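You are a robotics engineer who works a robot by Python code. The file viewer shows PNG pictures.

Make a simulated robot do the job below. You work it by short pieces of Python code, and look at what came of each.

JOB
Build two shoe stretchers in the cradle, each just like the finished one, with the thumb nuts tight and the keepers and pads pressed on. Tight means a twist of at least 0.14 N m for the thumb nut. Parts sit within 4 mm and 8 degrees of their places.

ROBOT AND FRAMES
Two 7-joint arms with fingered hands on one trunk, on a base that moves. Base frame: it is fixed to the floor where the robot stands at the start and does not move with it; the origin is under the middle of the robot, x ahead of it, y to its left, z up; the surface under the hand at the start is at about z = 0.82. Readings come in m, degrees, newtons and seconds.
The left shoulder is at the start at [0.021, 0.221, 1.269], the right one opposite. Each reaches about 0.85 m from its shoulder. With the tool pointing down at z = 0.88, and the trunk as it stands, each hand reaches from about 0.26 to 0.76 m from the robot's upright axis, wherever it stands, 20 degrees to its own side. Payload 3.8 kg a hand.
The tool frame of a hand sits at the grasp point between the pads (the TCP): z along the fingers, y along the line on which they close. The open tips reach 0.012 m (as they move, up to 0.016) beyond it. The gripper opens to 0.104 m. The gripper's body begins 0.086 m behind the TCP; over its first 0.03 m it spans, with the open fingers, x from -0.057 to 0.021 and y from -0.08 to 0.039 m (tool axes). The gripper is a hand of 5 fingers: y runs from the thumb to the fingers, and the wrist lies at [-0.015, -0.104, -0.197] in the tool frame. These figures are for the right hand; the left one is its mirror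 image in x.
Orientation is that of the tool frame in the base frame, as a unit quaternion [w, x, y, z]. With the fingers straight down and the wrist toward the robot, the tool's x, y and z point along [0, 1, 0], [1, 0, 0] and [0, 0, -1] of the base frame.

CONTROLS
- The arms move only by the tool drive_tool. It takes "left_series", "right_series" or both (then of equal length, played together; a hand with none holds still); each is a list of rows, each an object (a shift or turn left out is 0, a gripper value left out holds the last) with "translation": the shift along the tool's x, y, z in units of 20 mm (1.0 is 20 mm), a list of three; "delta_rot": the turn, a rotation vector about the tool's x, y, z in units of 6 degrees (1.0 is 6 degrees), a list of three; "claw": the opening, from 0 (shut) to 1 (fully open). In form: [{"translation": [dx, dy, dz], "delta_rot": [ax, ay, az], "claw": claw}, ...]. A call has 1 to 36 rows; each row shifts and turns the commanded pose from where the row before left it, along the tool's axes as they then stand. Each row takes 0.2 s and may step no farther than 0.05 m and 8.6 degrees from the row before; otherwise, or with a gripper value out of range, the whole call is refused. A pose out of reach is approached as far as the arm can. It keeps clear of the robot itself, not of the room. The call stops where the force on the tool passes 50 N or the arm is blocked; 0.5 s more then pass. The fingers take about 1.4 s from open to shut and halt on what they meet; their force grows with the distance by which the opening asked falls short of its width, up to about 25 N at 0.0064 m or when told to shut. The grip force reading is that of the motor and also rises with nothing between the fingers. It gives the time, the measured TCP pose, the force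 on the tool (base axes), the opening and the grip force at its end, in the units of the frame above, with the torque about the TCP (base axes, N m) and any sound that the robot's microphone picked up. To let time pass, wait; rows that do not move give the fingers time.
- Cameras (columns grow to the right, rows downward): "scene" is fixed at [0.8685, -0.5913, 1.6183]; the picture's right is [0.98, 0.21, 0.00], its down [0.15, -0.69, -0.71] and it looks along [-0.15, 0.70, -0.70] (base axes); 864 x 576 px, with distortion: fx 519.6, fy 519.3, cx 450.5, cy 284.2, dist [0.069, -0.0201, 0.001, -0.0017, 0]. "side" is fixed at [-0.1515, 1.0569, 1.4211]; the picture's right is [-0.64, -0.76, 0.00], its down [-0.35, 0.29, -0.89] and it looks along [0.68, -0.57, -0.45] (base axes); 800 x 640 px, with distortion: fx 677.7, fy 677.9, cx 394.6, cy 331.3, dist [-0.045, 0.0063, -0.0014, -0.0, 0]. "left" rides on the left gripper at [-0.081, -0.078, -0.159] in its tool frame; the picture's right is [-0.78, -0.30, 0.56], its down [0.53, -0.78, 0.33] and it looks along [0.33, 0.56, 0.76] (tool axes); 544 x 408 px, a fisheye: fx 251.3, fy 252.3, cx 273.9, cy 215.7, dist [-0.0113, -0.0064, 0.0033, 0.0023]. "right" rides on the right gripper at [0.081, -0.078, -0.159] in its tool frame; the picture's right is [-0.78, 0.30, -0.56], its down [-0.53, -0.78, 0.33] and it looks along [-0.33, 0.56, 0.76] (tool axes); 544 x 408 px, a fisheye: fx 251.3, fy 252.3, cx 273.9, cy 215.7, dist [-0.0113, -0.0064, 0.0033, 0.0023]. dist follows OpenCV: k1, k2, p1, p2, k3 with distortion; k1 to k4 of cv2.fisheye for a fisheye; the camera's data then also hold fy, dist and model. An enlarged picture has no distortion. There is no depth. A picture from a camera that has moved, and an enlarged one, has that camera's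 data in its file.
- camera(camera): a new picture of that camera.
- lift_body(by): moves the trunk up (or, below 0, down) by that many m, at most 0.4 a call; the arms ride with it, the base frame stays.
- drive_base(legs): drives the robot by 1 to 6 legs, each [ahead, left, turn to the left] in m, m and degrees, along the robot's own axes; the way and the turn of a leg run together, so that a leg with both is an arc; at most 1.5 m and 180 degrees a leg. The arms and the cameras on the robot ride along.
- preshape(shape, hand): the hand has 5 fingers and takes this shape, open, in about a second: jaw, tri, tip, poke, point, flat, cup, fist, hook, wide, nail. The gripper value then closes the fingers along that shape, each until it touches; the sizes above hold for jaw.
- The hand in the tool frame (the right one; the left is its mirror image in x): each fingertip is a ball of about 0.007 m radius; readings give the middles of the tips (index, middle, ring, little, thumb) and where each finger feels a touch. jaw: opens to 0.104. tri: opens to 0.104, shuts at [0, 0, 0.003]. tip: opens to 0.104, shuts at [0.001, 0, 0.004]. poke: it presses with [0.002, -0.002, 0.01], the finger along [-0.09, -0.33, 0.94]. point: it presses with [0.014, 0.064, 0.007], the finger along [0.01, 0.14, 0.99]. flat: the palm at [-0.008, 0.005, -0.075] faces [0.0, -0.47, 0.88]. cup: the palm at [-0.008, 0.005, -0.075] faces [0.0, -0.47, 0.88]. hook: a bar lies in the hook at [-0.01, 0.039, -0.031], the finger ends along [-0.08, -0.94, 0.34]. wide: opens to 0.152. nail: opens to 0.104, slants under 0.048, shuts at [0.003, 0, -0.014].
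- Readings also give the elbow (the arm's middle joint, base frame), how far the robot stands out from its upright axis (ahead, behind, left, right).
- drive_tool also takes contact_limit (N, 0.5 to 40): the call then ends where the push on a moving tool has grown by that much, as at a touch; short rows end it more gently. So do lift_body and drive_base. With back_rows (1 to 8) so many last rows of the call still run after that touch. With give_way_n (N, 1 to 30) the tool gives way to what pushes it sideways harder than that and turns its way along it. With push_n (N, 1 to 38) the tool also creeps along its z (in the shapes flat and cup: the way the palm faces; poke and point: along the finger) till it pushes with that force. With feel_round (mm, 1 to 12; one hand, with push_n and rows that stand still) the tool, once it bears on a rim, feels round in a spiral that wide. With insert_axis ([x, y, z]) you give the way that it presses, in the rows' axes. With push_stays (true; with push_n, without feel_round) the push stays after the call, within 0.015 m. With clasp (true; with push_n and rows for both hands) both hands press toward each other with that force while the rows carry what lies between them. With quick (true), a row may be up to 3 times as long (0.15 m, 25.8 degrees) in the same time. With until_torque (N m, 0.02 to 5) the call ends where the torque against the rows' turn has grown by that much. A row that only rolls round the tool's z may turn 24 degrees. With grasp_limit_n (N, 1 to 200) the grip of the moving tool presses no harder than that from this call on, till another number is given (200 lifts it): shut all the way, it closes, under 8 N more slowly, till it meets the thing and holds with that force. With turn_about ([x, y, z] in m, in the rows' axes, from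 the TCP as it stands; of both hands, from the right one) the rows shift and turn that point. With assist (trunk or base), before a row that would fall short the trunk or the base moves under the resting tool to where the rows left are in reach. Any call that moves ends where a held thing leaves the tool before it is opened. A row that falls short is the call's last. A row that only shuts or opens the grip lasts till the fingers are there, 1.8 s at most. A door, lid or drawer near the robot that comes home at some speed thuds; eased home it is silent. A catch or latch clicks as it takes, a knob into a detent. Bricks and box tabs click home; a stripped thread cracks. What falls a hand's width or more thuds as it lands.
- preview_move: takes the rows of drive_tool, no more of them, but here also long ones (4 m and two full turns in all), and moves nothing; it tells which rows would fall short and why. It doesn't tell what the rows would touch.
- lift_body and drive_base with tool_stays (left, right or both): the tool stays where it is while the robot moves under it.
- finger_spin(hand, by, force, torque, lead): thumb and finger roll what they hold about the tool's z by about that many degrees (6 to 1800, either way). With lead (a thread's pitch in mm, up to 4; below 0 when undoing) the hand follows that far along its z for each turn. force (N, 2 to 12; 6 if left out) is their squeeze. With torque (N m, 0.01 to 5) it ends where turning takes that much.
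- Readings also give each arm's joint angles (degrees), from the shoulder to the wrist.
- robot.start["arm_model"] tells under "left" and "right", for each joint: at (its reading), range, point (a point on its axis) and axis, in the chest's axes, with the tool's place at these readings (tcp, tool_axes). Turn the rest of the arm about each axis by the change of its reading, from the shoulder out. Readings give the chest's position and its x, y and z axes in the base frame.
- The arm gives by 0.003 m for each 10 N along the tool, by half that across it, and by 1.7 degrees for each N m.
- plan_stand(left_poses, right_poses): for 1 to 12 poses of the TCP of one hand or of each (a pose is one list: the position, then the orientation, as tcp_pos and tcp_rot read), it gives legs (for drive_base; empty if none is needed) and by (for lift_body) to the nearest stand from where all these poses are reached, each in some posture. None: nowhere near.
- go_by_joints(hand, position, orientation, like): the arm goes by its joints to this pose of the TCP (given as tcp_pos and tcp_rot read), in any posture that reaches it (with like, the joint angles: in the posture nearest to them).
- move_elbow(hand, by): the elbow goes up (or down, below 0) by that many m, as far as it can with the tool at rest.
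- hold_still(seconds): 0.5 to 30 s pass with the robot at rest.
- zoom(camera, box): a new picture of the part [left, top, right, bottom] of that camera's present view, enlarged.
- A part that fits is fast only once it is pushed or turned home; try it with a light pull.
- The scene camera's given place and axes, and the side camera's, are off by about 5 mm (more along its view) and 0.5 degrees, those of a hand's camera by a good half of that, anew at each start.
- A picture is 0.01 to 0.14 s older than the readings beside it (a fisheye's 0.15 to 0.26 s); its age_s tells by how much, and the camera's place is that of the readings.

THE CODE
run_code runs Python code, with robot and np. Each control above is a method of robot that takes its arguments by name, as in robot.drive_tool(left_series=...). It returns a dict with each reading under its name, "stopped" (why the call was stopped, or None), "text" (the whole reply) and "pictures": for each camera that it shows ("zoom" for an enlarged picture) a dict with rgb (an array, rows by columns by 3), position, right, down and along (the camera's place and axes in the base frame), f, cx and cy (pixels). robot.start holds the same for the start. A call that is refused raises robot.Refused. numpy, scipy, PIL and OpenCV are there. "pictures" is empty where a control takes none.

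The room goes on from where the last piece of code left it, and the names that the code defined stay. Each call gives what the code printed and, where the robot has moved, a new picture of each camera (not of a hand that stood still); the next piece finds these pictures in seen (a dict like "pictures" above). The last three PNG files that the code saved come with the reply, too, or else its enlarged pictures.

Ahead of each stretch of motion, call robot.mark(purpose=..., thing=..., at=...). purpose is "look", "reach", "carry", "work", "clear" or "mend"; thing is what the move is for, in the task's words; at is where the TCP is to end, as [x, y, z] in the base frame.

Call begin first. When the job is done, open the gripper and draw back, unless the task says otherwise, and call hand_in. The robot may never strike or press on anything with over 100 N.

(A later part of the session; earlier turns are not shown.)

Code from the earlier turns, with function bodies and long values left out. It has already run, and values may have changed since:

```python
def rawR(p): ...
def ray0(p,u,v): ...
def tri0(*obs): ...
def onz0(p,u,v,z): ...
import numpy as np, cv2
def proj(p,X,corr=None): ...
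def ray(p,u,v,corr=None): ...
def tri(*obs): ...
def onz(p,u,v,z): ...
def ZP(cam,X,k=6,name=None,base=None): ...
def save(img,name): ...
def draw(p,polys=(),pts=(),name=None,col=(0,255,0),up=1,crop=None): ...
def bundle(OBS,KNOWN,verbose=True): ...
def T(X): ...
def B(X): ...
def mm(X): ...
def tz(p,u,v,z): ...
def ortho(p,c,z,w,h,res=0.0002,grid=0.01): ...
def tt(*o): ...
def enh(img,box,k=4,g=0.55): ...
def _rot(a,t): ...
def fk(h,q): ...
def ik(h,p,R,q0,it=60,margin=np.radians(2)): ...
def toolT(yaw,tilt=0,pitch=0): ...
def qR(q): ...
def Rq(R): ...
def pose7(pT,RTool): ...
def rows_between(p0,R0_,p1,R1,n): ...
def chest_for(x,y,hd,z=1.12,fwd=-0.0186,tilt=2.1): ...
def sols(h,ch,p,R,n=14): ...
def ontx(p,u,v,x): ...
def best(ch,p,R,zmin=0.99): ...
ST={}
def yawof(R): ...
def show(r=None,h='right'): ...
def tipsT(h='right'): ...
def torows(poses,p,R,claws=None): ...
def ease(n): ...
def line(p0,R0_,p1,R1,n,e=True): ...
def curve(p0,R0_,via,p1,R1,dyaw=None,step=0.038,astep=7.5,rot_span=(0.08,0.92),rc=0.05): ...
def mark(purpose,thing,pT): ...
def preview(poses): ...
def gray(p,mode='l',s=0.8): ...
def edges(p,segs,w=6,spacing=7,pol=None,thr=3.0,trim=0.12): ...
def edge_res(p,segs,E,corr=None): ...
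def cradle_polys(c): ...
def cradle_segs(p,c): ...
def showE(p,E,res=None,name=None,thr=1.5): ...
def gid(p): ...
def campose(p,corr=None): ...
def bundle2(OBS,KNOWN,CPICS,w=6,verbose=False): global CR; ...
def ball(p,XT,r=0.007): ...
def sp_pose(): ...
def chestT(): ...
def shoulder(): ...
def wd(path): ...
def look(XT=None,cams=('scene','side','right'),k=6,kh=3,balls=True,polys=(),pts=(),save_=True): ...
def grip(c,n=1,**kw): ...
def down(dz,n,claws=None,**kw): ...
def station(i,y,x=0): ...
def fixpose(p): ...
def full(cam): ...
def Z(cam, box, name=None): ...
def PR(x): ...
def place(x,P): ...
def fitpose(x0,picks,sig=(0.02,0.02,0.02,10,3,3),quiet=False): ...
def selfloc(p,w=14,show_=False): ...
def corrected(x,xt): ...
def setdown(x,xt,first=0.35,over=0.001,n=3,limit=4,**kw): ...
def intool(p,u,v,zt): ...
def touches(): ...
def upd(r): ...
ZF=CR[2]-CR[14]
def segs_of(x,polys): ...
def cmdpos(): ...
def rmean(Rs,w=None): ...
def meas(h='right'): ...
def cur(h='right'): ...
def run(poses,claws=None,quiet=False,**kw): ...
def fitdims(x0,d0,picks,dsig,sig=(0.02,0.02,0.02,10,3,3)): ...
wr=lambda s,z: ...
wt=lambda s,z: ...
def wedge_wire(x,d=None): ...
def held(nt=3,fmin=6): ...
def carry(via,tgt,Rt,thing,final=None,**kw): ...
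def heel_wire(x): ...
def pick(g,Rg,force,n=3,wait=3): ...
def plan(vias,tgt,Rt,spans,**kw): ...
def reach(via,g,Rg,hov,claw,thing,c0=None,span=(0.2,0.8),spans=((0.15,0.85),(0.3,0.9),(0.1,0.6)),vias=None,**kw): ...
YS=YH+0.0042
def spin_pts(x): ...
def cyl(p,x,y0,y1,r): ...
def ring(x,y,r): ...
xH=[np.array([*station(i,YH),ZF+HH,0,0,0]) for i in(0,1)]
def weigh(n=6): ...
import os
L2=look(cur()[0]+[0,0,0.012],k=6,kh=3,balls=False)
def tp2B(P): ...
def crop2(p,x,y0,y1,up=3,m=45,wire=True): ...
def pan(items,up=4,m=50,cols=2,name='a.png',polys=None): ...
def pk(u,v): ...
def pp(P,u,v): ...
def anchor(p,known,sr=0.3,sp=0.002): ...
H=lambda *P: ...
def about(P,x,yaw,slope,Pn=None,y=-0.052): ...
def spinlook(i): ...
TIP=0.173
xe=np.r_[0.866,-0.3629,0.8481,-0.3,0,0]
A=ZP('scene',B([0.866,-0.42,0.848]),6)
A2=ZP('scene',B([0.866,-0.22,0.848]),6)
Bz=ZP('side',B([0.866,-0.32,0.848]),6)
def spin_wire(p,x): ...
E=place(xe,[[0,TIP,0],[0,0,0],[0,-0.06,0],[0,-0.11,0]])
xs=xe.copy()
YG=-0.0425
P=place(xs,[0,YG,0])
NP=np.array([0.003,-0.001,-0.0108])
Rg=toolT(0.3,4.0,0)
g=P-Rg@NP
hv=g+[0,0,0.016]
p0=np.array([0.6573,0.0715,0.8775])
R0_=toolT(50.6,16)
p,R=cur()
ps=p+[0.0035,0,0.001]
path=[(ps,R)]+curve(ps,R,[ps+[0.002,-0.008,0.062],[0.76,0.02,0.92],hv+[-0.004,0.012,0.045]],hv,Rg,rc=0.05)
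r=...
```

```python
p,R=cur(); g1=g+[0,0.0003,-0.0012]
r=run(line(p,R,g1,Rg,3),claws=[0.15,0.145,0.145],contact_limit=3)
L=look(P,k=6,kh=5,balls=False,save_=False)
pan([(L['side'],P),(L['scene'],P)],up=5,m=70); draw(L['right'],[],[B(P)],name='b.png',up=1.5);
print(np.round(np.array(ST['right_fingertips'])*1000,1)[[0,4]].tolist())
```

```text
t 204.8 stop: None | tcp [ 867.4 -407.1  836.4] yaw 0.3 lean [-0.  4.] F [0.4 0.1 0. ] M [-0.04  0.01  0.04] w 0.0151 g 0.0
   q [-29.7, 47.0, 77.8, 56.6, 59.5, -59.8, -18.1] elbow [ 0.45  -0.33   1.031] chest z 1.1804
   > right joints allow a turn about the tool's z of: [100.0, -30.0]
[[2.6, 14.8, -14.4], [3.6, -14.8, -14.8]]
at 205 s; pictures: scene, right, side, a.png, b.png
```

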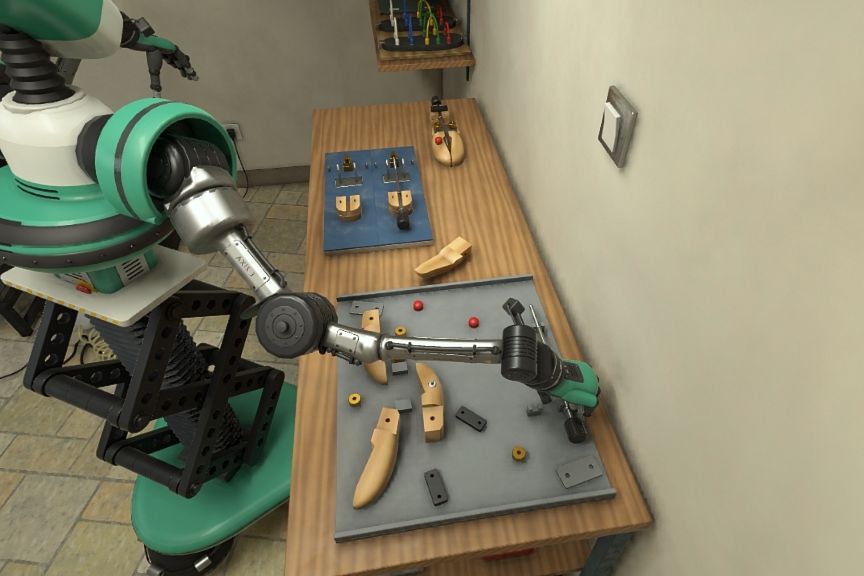

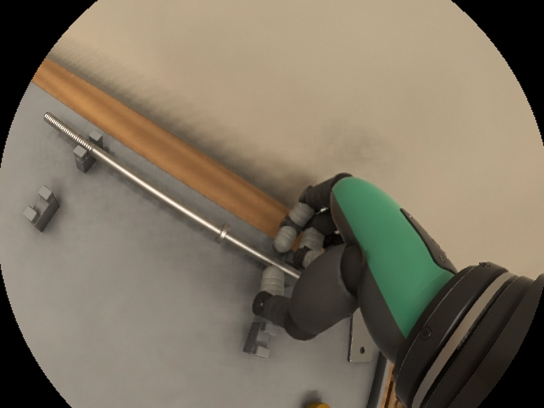

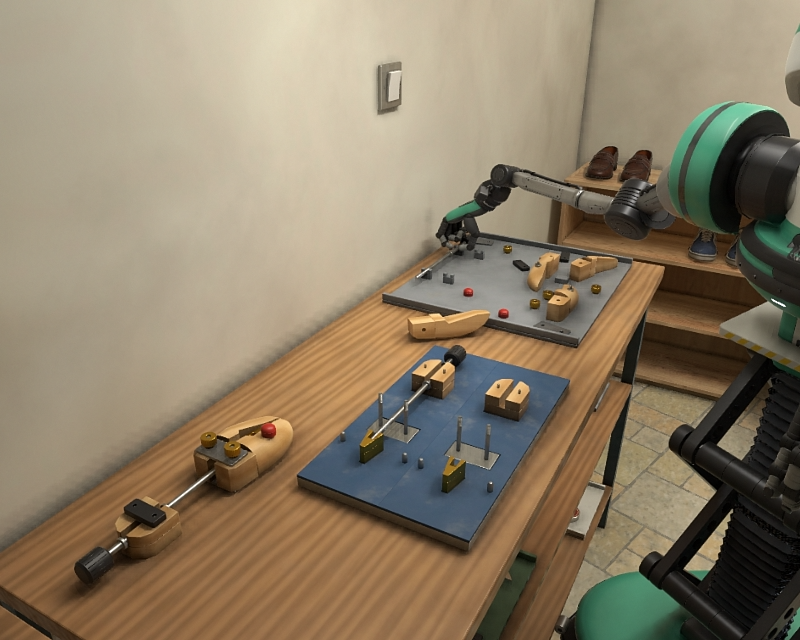

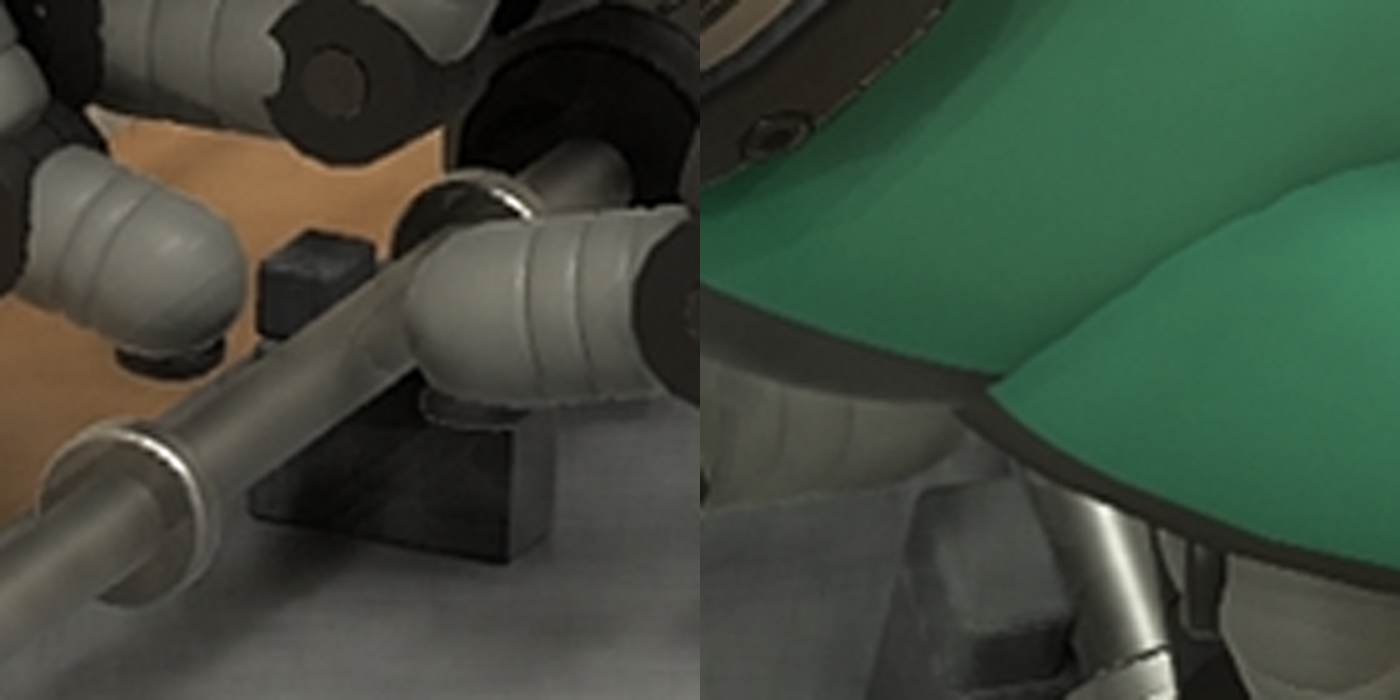

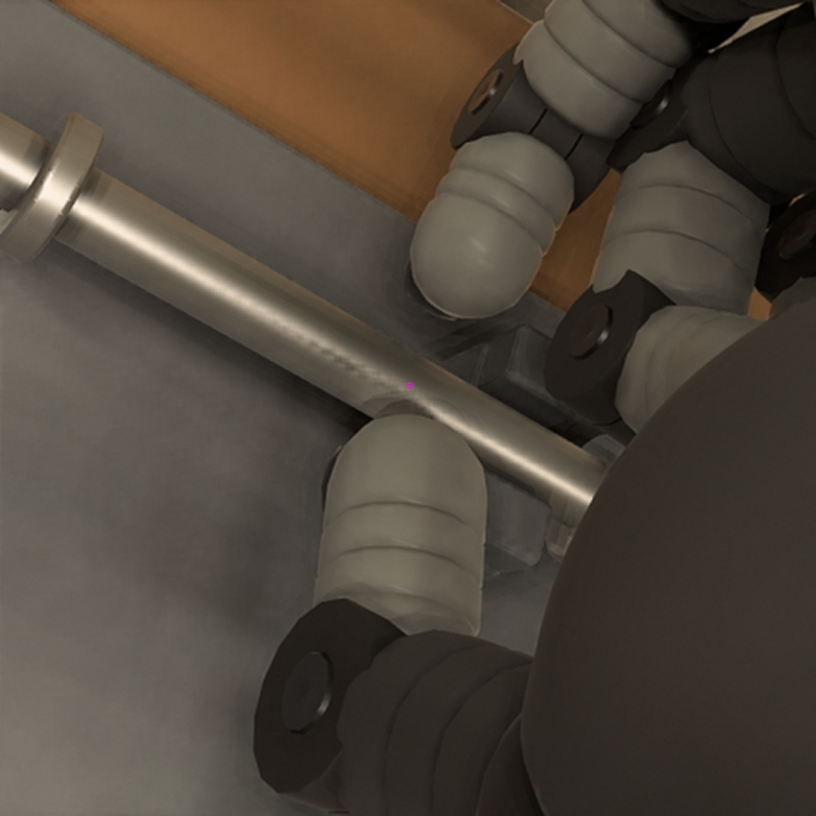

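```python
p,R=cur(); r=run([(p+[0,0,-0.0004],R)]*4,claws=[0.145,0,0,0],grasp_limit_n=8,quiet=True); print(ST.get('right_touch'),ST['right_gripper_width'],ST['right_grasp_force'])
if held(2,5):
    p,R=cur(); mark('carry','spindle',np.r_[station(0,YS-0.045),ZF+0.031])
    up=line(p,R,p+[0,0,0.013],toolT(0.3,5.5,0),3); r=run(up+[up[-1]]*2)
xe2=xs.copy(); xe2[2]+=0.013
A=ZP('scene',B([0.866,-0.42,0.86]),6); Bz=ZP('side',B([0.866,-0.32,0.86]),6)
draw(Bz,spin_wire(Bz,xe2),name='a.png'); draw(A,spin_wire(A,xe2),name='b.png');
```

```text
[[0.0015, 0.0002, -0.0098], None, None, None, [0.0004, -0.0065, -0.0109]] 0.0033 7.9
t 208.1 stop: None | tcp [ 867.5 -407.2  849.8] yaw 0.3 lean [0.  5.5] F [-0.2  0.2 -1.7] M [-0.02  0.03  0.04] w 0.002 g 8.2
   q [-30.5, 47.7, 79.5, 57.0, 60.2, -62.0, -17.5] elbow [ 0.452 -0.331  1.031] chest z 1.1804
   > right_mean force: [0.19, 0.01, -1.21]
   > right_touch: [[0.0008, 0.0006, -0.0095], -, -, -, [0.0008, -0.0062, -0.0097]]
   > right joints allow a turn about the tool's z of: [100.0, -30.0]
at 208 s; pictures: scene, right, side, a.png, b.png
```

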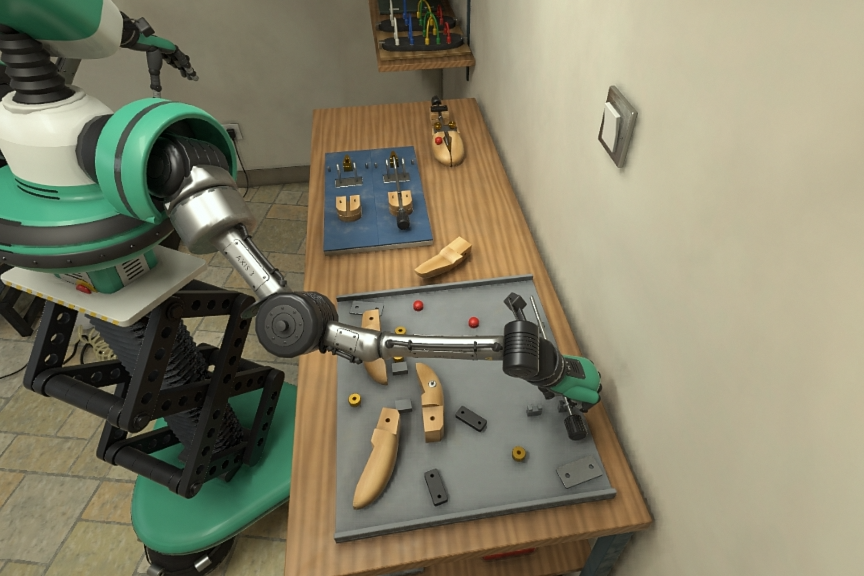

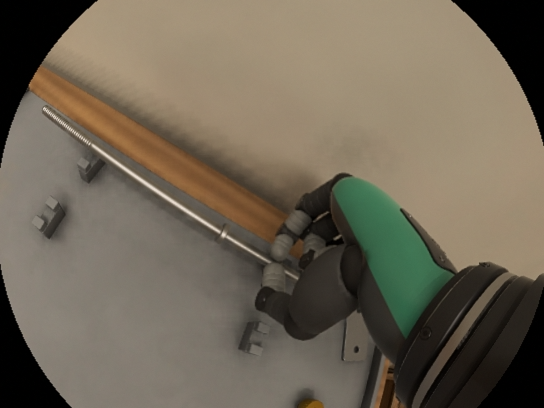

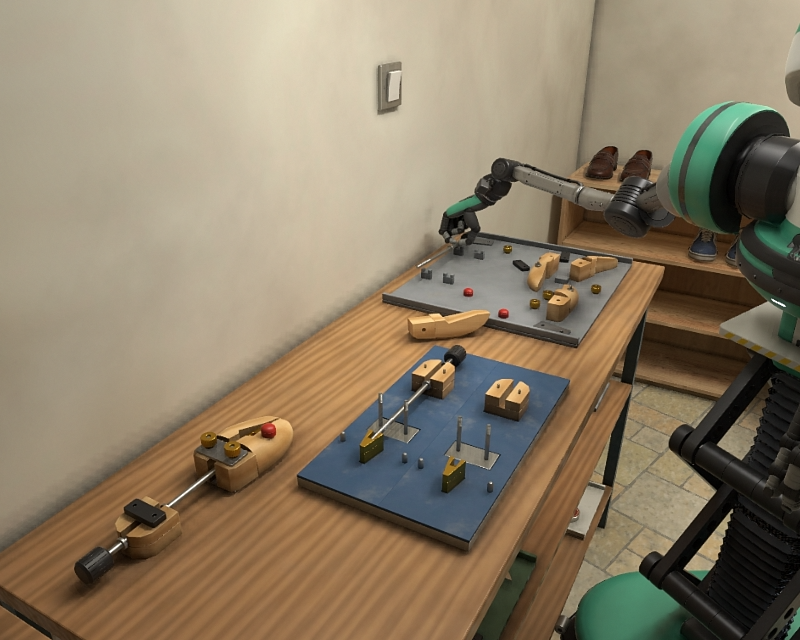

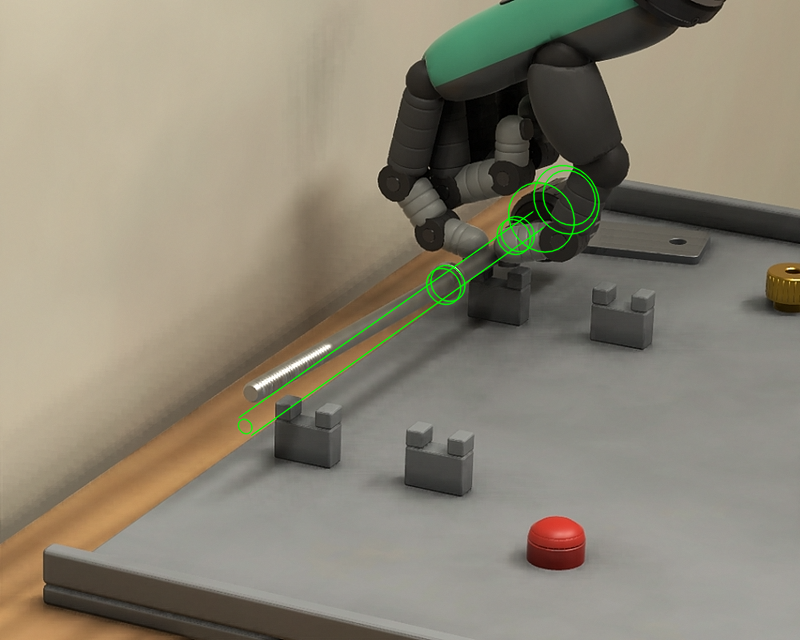

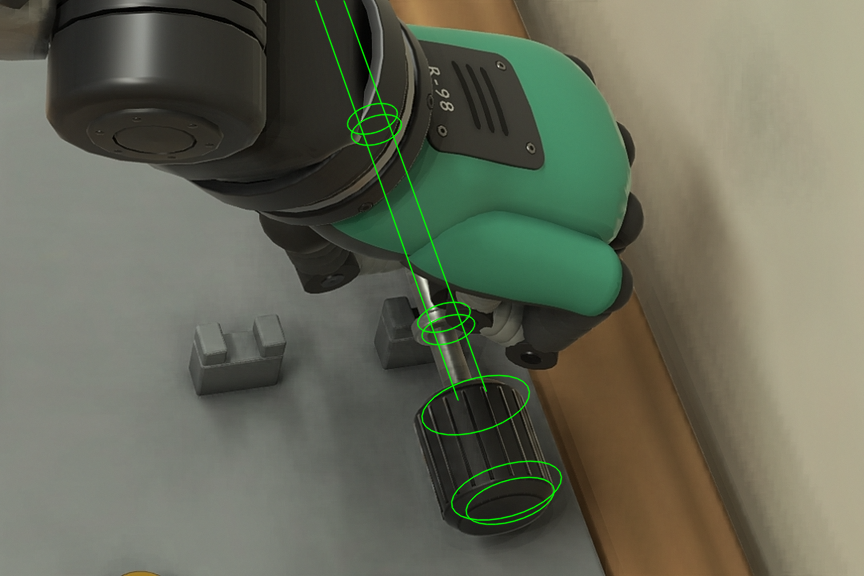

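```python
E=place(xs,[[0,TIP,0]])[0]+[0,0,0.025]
B1=Bz; C1=ZP('right',B(E),6)
r=upd(robot.hold_still(seconds=2.0)); print(r['right_touch'],r['right_gripper_width'],T(r['right_mean force']))
B2=ZP('side',B([0.866,-0.32,0.86]),6); C2=ZP('right',B(E),6)
pan([(B1,E),(B2,E),(C1,E),(C2,E)],up=3,m=70)
```

```text
[[0.001, 0.0013, -0.009], None, None, None, [0.0008, -0.0063, -0.0099]] 0.002 [ 0.1472  0.1041 -1.17  ]
at 210 s; pictures: scene, side, a.png
```

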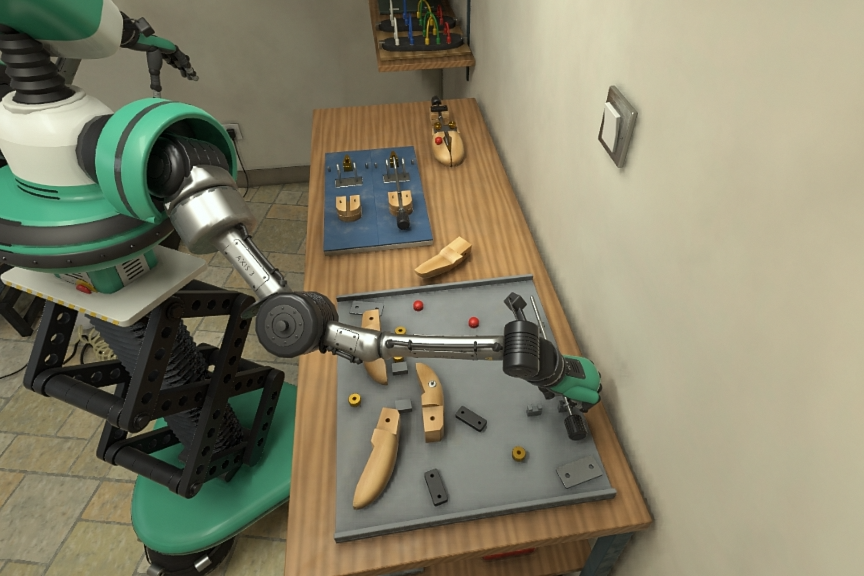

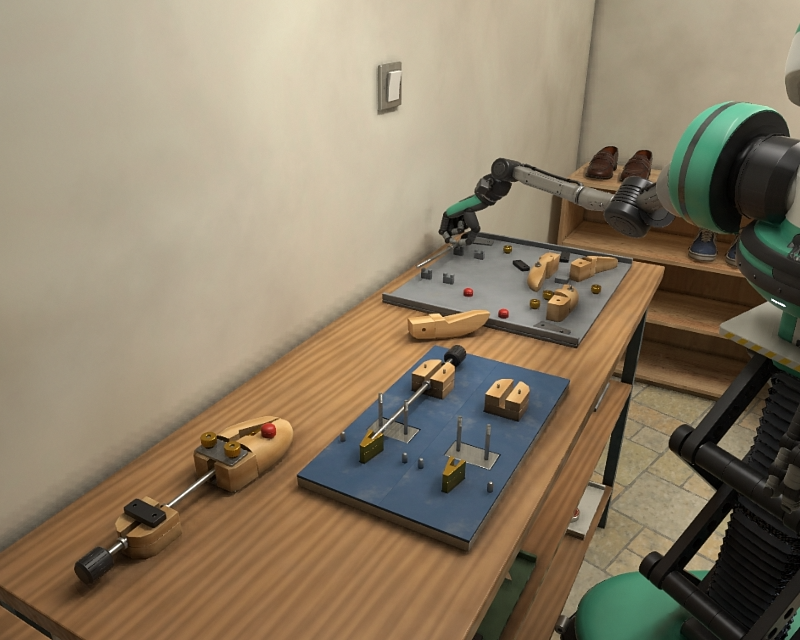

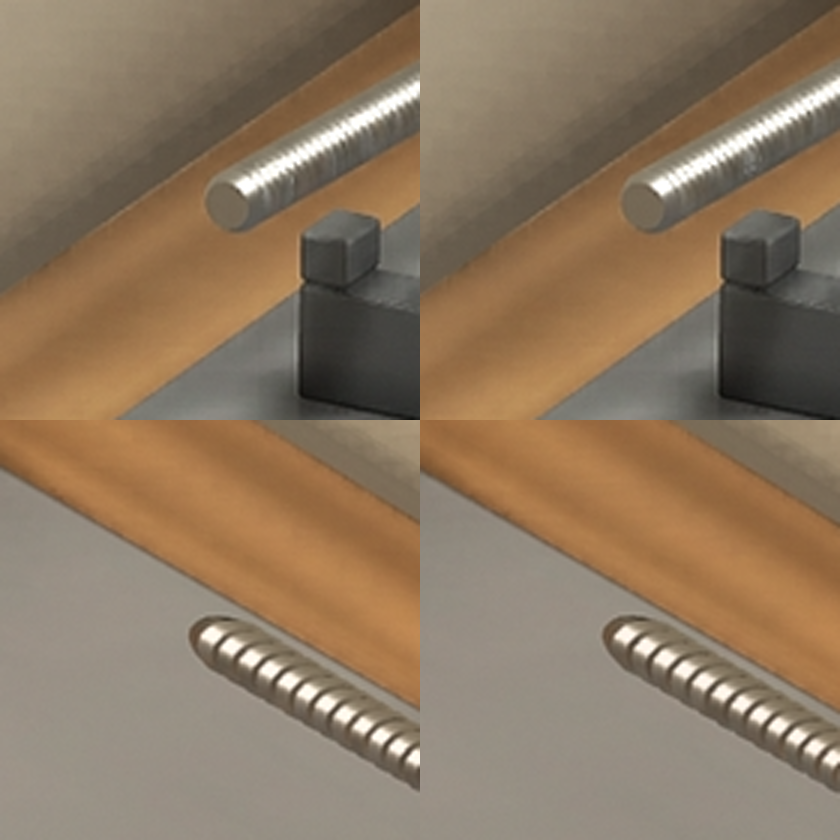

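```python
xs9=fitpose(np.r_[0.865,-0.363,0.863,0,3,0],[pp([0,TIP,0],644,208),(Bz,[0,0,0],446,280),(A,[0,-0.123,0],495,513)],sig=(0.03,0.002,0.03,20,10,0.01))
p,R=cur(); S=(place(xs9,[[0,y,0] for y in(TIP,0.104,0,-0.0425,-0.108)])-p)@R; print(mm(S))
xt=about(np.r_[station(0,YS-0.0007-0.0425),ZF+0.024+0.030],None,0,2.0,y=-0.0425)
tgt,Rt=corrected(xs9,xt); print(mm(tgt),yawof(Rt))
vias=[[p+[-0.002,0,0.058],[0.76,-0.06,0.912],[0.66,0.14,0.912],[tgt[0]+0.012,tgt[1],0.912]]]
path=plan(vias,tgt,Rt,[(0.2,0.9)],step=0.03,rc=0.05)
for q,Rq_ in path[-14:]: print(mm(q+S@Rq_.T).astype(int).tolist())
```

```text
pose [ 864.1 -362.6  862.7] [-0.55  3.79  0.  ] res [-1.3 -0.6  3.3  1.7  1.2 -0.8]
[[218.6  -0.6  -3.4]
 [149.6  -1.6  -5.5]
 [ 45.7  -3.1  -8.6]
 [  3.2  -3.7  -9.8]
 [-62.3  -4.7 -11.8]]
[516.8 172.3 880.3] 0.8320067420559001
preview(34): every row is in reach
span (0.2, 0.9) wrist 0.3 0.57
[[710, 250, 932], [710, 181, 928], [710, 77, 924], [710, 34, 922], [709, -30, 919]]
[[698, 275, 931], [697, 206, 928], [697, 102, 923], [697, 60, 922], [697, -5, 919]]
[[685, 299, 931], [685, 230, 928], [685, 127, 923], [685, 84, 922], [685, 19, 919]]
[[673, 323, 931], [673, 254, 928], [672, 150, 923], [672, 108, 922], [672, 42, 919]]
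[[657, 343, 930], [656, 274, 927], [656, 170, 923], [656, 128, 922], [656, 62, 919]]
[[637, 358, 930], [637, 289, 927], [637, 185, 923], [637, 142, 922], [636, 77, 919]]
[[615, 367, 930], [615, 298, 927], [615, 194, 923], [615, 152, 922], [615, 86, 919]]
[[594, 373, 929], [594, 304, 927], [594, 200, 923], [594, 157, 922], [594, 92, 919]]
[[574, 378, 929], [574, 309, 927], [574, 205, 923], [574, 162, 922], [574, 97, 919]]
[[555, 382, 928], [555, 313, 926], [555, 209, 922], [555, 167, 921], [555, 101, 918]]
[[538, 386, 925], [538, 317, 923], [538, 213, 919], [538, 171, 918], [538, 105, 916]]
[[524, 389, 919], [524, 320, 917], [524, 216, 913], [524, 173, 911], [524, 108, 909]]
[[517, 390, 908], [517, 321, 906], [517, 217, 902], [517, 174, 901], [517, 109, 898]]
[[513, 390, 897], [513, 321, 895], [513, 217, 891], [513, 174, 890], [513, 109, 888]]
at 210 s; pictures: scene, side
```

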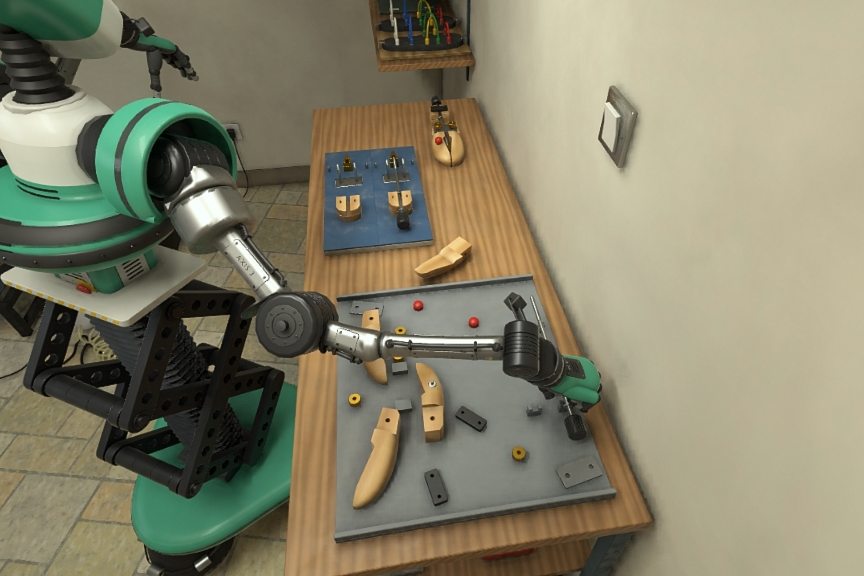

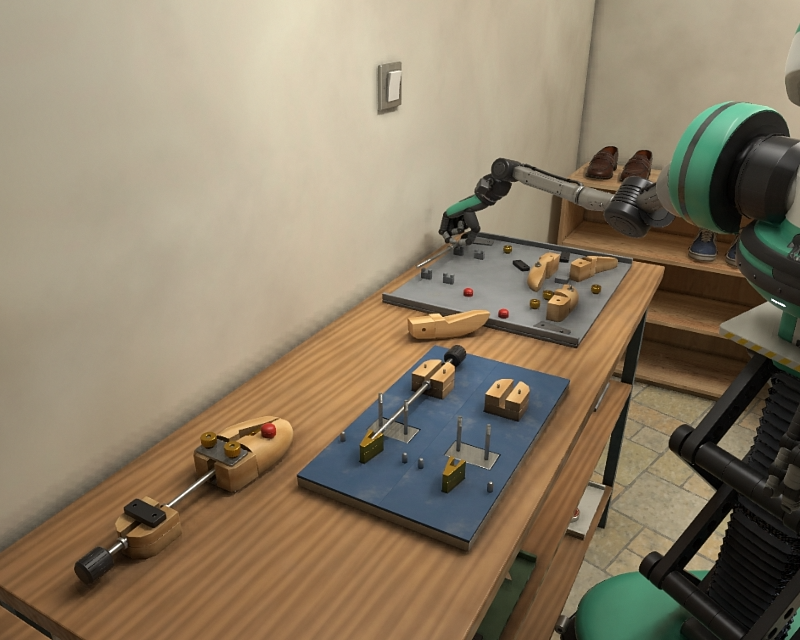

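```python
mark('carry','spindle',tgt-[0,0,0.014]); r=run(path)
def spinpics(i,x):
    X=station(i,0)[0]; E=place(x,[[0,TIP,0],[0,0,0],[0,-0.123,0]])
    A=ZP('scene',B([X,0.25,0.88]),6); Bz=ZP('side',B([X,0.305,0.878]),5); C=ZP('right',B([X,0.195,0.875]),4.5); C2=ZP('right',B([X,0.36,0.875]),6)
    draw(C,[],name='b.png',up=2)
    pan([(A,E[0]),(A,E[2]),(C2,E[0]),(Bz,E[0]-[0,0,0.008]),(Bz,E[1])],up=3,m=70,cols=3); return A,Bz,C,C2
A,Bz,C,C2=spinpics(0,xt)
```

```text
t 217.3 stop: None | tcp [515.2 172.7 879.9] yaw 0.9 lean [0.1 3.7] F [ 0.7  0.1 -1.2] M [ 0.03 -0.03  0.03] w 0.0023 g 8.4
   q [34.9, 54.9, -46.5, 133.7, 22.4, -114.6, 108.9] elbow [ 0.557 -0.149  1.022] chest z 1.1798
   > right_touch: [[0.0005, 0.0012, -0.0088], -, -, -, [0.0015, -0.0053, -0.0101]]
   > right joints allow a turn about the tool's z of: [0.0, -90.0]
at 217 s; pictures: scene, right, side, b.png, a.png
```

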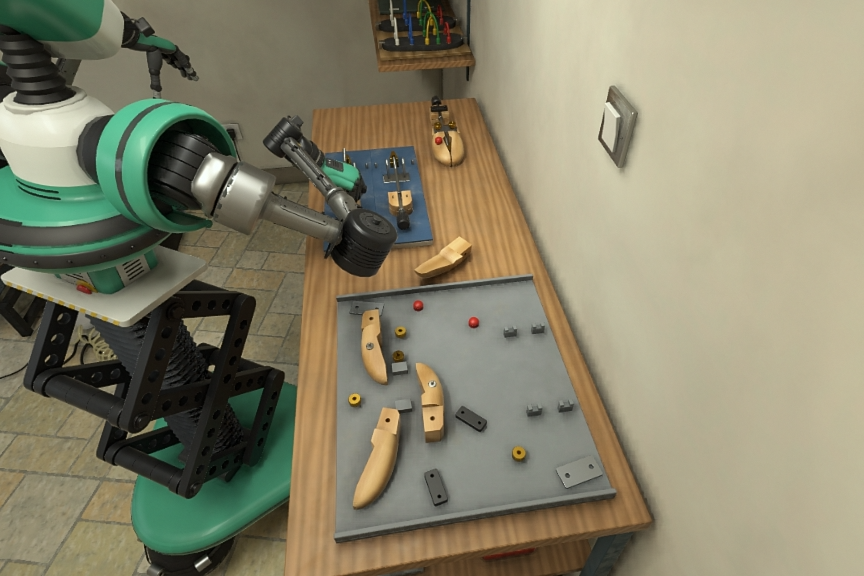

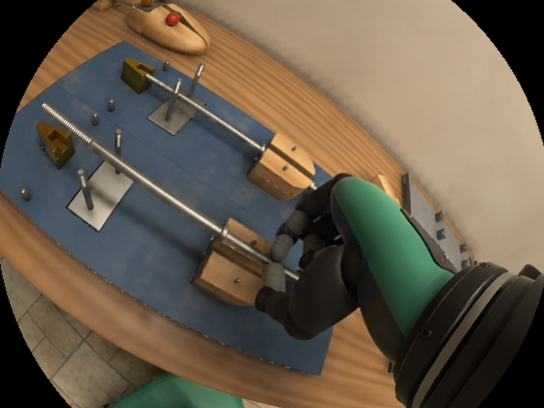

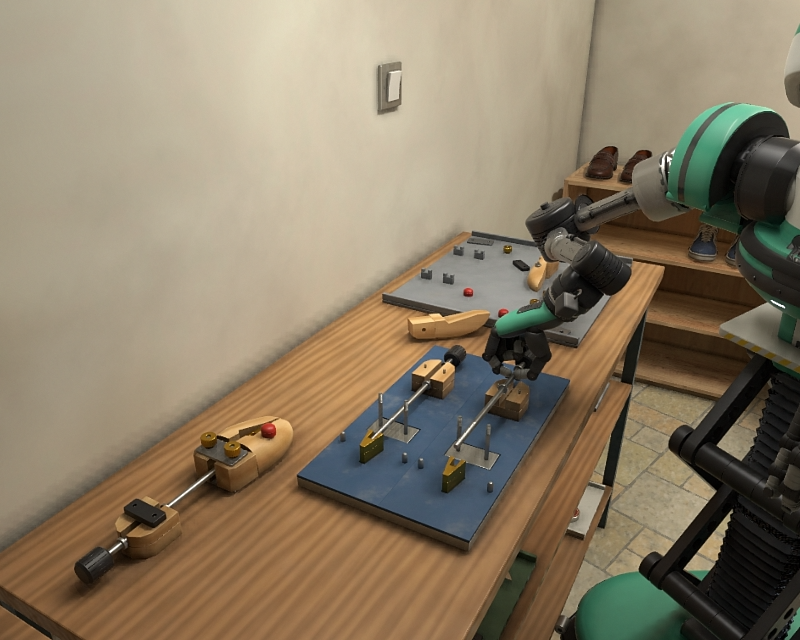

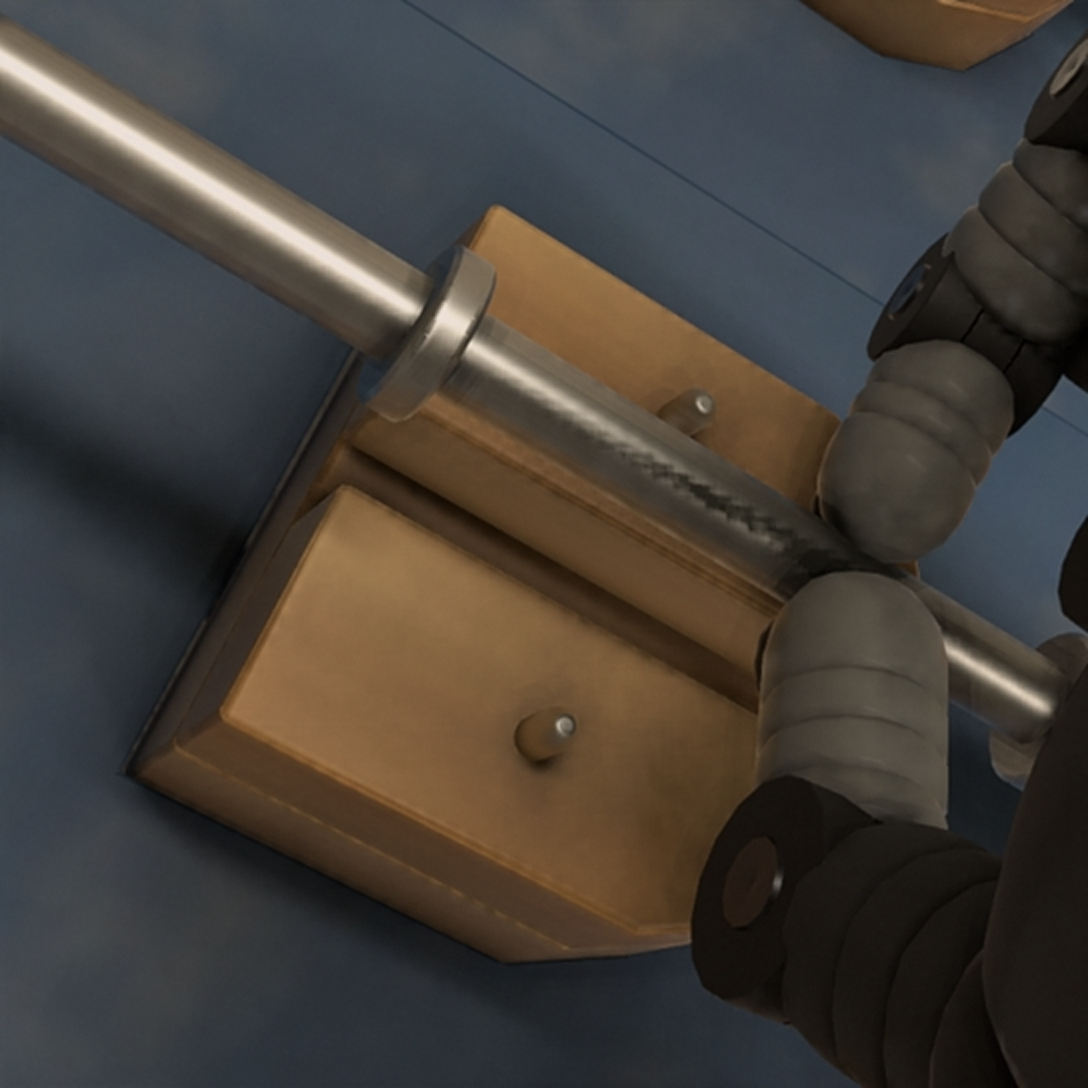

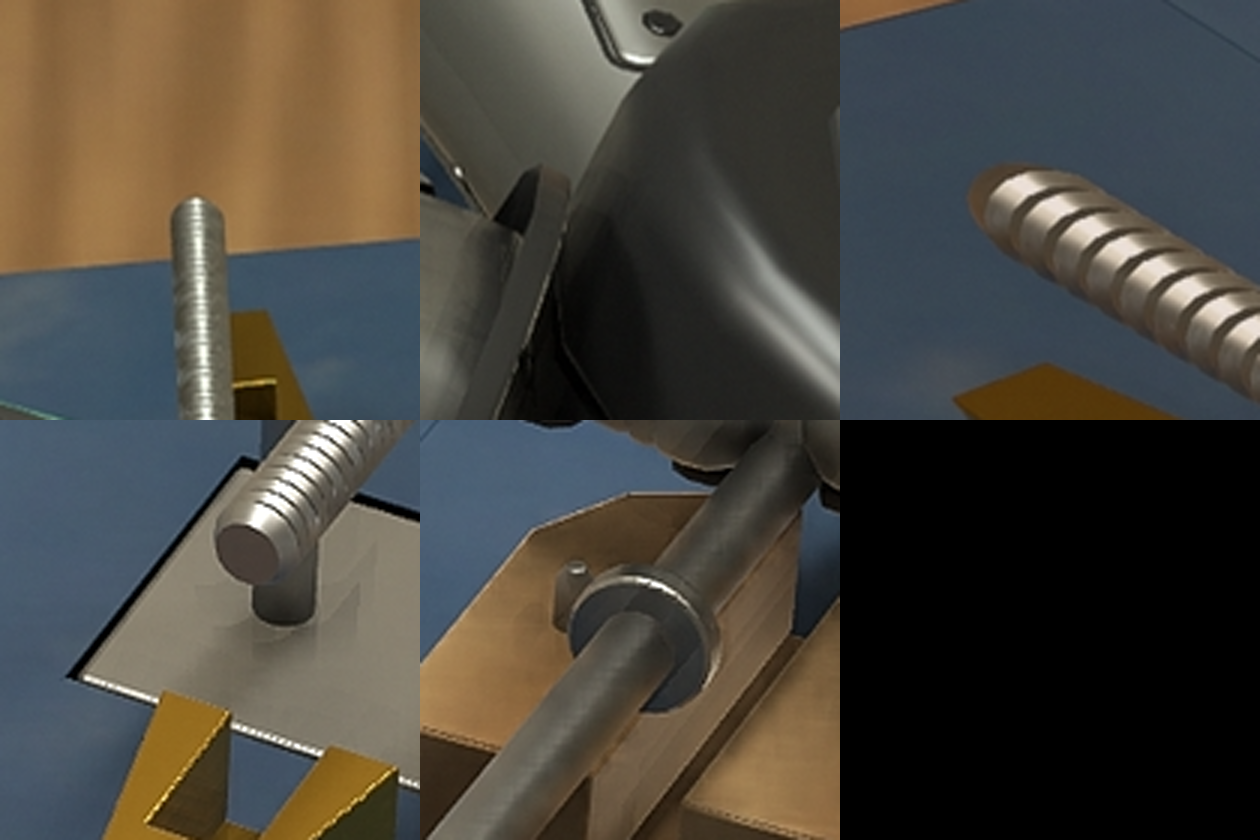

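```python
H=lambda *P:place(xH[0],P)
anchor(C,[(H(0.0275,0,0),247.5,102),(H(-0.0275,0,0),109.5,357.5),(H(-0.005,0,0),170,242),(H(0.017,-0.0256,0.0073),351.5,201.5),(H(-0.017,-0.0256,0.0073),282,362)])
xs10=fitpose(xt,[pp([0,TIP,0],194,214),pp([0,TIP,0],247,555),pp([0,0,0],645,638),(C,[0,0,0],213.5,166.5)],sig=(0.03,0.03,0.03,20,10,0.01))
print(mm(place(xs10,[[0,y,0] for y in(TIP,0,-0.0425,-0.068)])))
print('slot (side) far-rear',mm(tz(*pk(230,713),0.8681)),'near-rear',mm(tz(*pk(326,747),0.8681)),'far-end',mm(tz(*pk(146,822),0.8681)),' scene slot end far',mm(tz(*pk(275,380),0.8681)))
print('heel groove front (side)',mm(tz(*pk(588,775),0.8713)),mm(tz(*pk(683,806),0.8713)))
```

```text
anchor [ 0.23 -0.05 -0.31] [ 1.7 -1.4 -0.1] res [-1.4 -0.2  0.1 -0.3  1.1  0.2  0.  -0.7  0.1  0.9]
pose [514.  216.8 892.2] [1.17 2.05 0.  ] res [ 0.3 -0.7  0.1  0.4 -6.4 -4.5 -1.9  3.9]
[[510.5 389.7 898.4]
 [514.  216.8 892.2]
 [514.9 174.3 890.7]
 [515.4 148.9 889.7]]
slot (side) far-rear [518.  373.5 868.1] near-rear [508.7 373.8 868.1] far-end [518.1 391.1 868.1]  scene slot end far [517.9 391.7 868.1]
heel groove front (side) [517.8 213.1 871.3] [507.4 213.9 871.3]
at 217 s; pictures: none, as the robot has not moved
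```

```python
Bo=Bz
Bz=ZP('side',B([0.513,0.305,0.878]),5); Cn=ZP('right',B([0.513,0.195,0.875]),4.5)
print(np.abs(Bz['rgb'].astype(int)-Bo['rgb']).mean(), np.abs(Cn['rgb'].astype(int)-C['rgb']).mean(), mm(T(campose(C)[0])), mm(T(campose(Bz)[0])))
pan([(Bz,[0.513,0.205,0.88])],up=4,m=125,cols=1,polys=lambda p:spin_wire(p,xs10)+heel_wire(xH[0]))
draw(C,spin_wire(C,xs10)+heel_wire(xH[0]),name='b.png',up=2);
```

```text
0.8148645833333333 14.938012498197809 [ 439.6  241.4 1045.8] [ 239.5 1040.8 1420.6]
at 217 s; pictures: a.png, b.png
```

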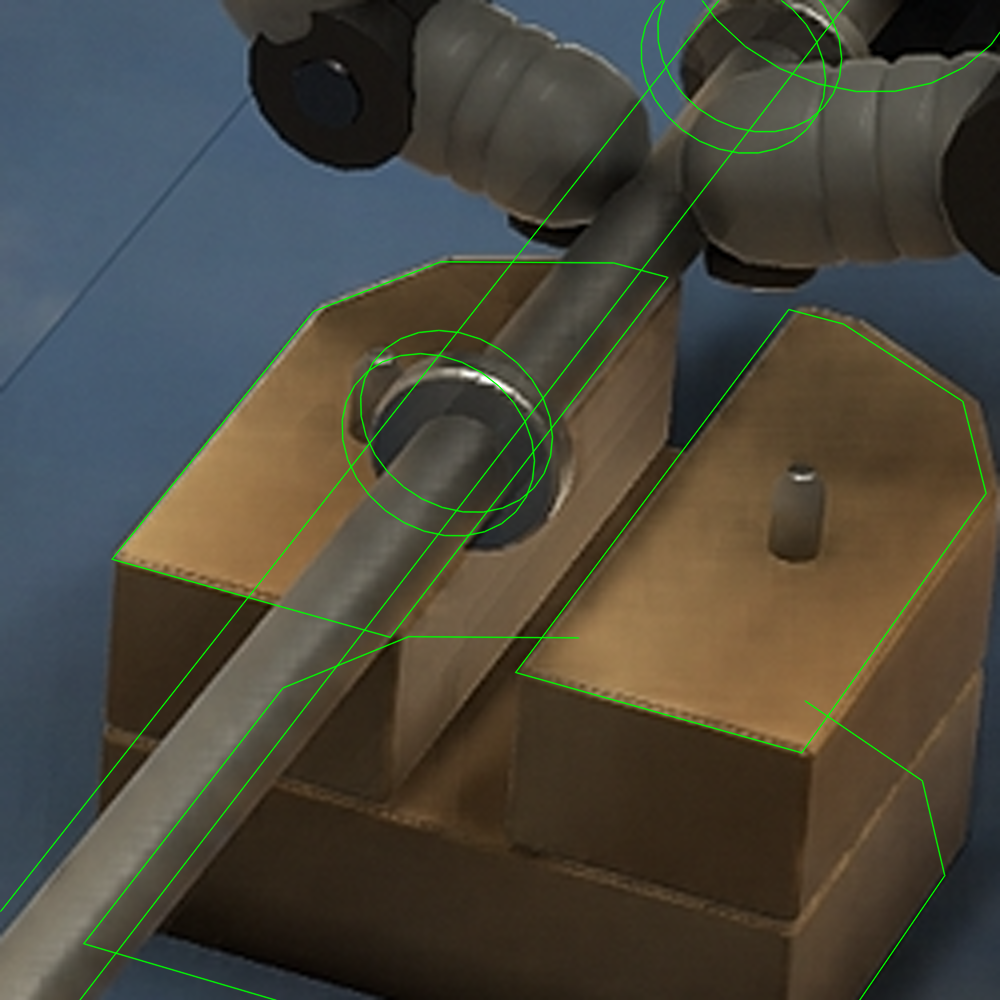

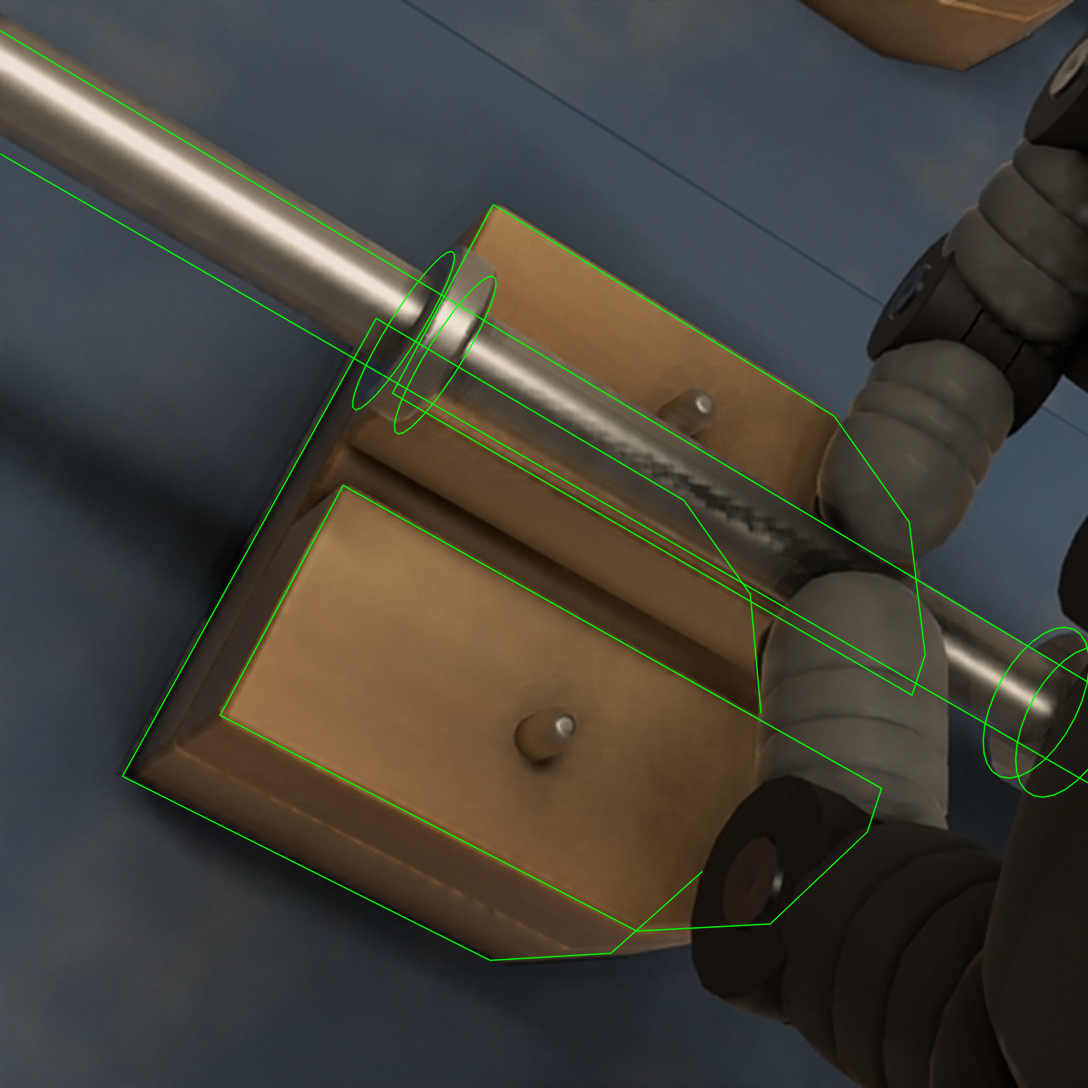

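```python
print([ (k['cam'],k.get('age_s')) for k in (A,Bz,C)])
pan([(A,place(xt,[0,TIP,0])),(A,place(xt,[0,-0.123,0])),(C2,place(xt,[0,TIP,0])),(Bo,place(xt,[0,TIP,0])-[0,0,0.008]),(Bo,xt[:3])],up=3,m=70,cols=3,name='tmp.png'); os.remove('tmp.png')
xs10=fitpose(np.r_[0.5113,0.2167,0.8915,0.3,2.3,0],[pp([0,TIP,0],194,214),pp([0,TIP,0],247,555),pp([0,0,0],645,638)],sig=(0.003,0.03,0.002,20,10,0.01))
print(mm(place(xs10,[[0,y,0] for y in(TIP,0,-0.0425,-0.068)])))
xt=about(np.array([0.5127,0.2167-0.0425,0.8768]),None,-0.15,0.2,y=-0.0425); print(mm(place(xt,[[0,y,0] for y in(TIP,0)])))
p,R=cur(); p1,R1=corrected(xs10,xt); pa=line(p,R,p1,R1,3); preview(pa)
r=run(pa+[pa[-1]],contact_limit=3)
A,Bz,C,C2=spinpics(0,xt)
```

```text
[('scene', 0.026), ('side', 0.023), ('right', 0.209)]
pose [512.  216.6 891.1] [0.48 2.37 0.  ] res [ 0.5 -0.2  0.3  0.1  0.  -0. ]
[[510.5 389.4 898.3]
 [512.  216.6 891.1]
 [512.3 174.1 889.3]
 [512.5 148.6 888.3]]
[[513.3 389.7 877.6]
 [512.8 216.7 876.9]]
preview(3): every row is in reach
t 218.3 stop: None | tcp [515.4 172.6 867.6] yaw 0.3 lean [0.1 1.5] F [-0.1  0.5 -1.4] M [-0.02 -0.02 -0.03] w 0.0023 g 8.1
   q [35.2, 53.2, -48.1, 131.3, 21.3, -115.6, 108.2] elbow [ 0.553 -0.141  1.016] chest z 1.1798
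   > right_touch: [[0.0012, 0.0013, -0.0094], -, -, -, [0.001, -0.0062, -0.0091]]
   > right joints allow a turn about the tool's z of: [0.0, -290.0]
at 218 s; pictures: scene, right, side, b.png, a.png
```

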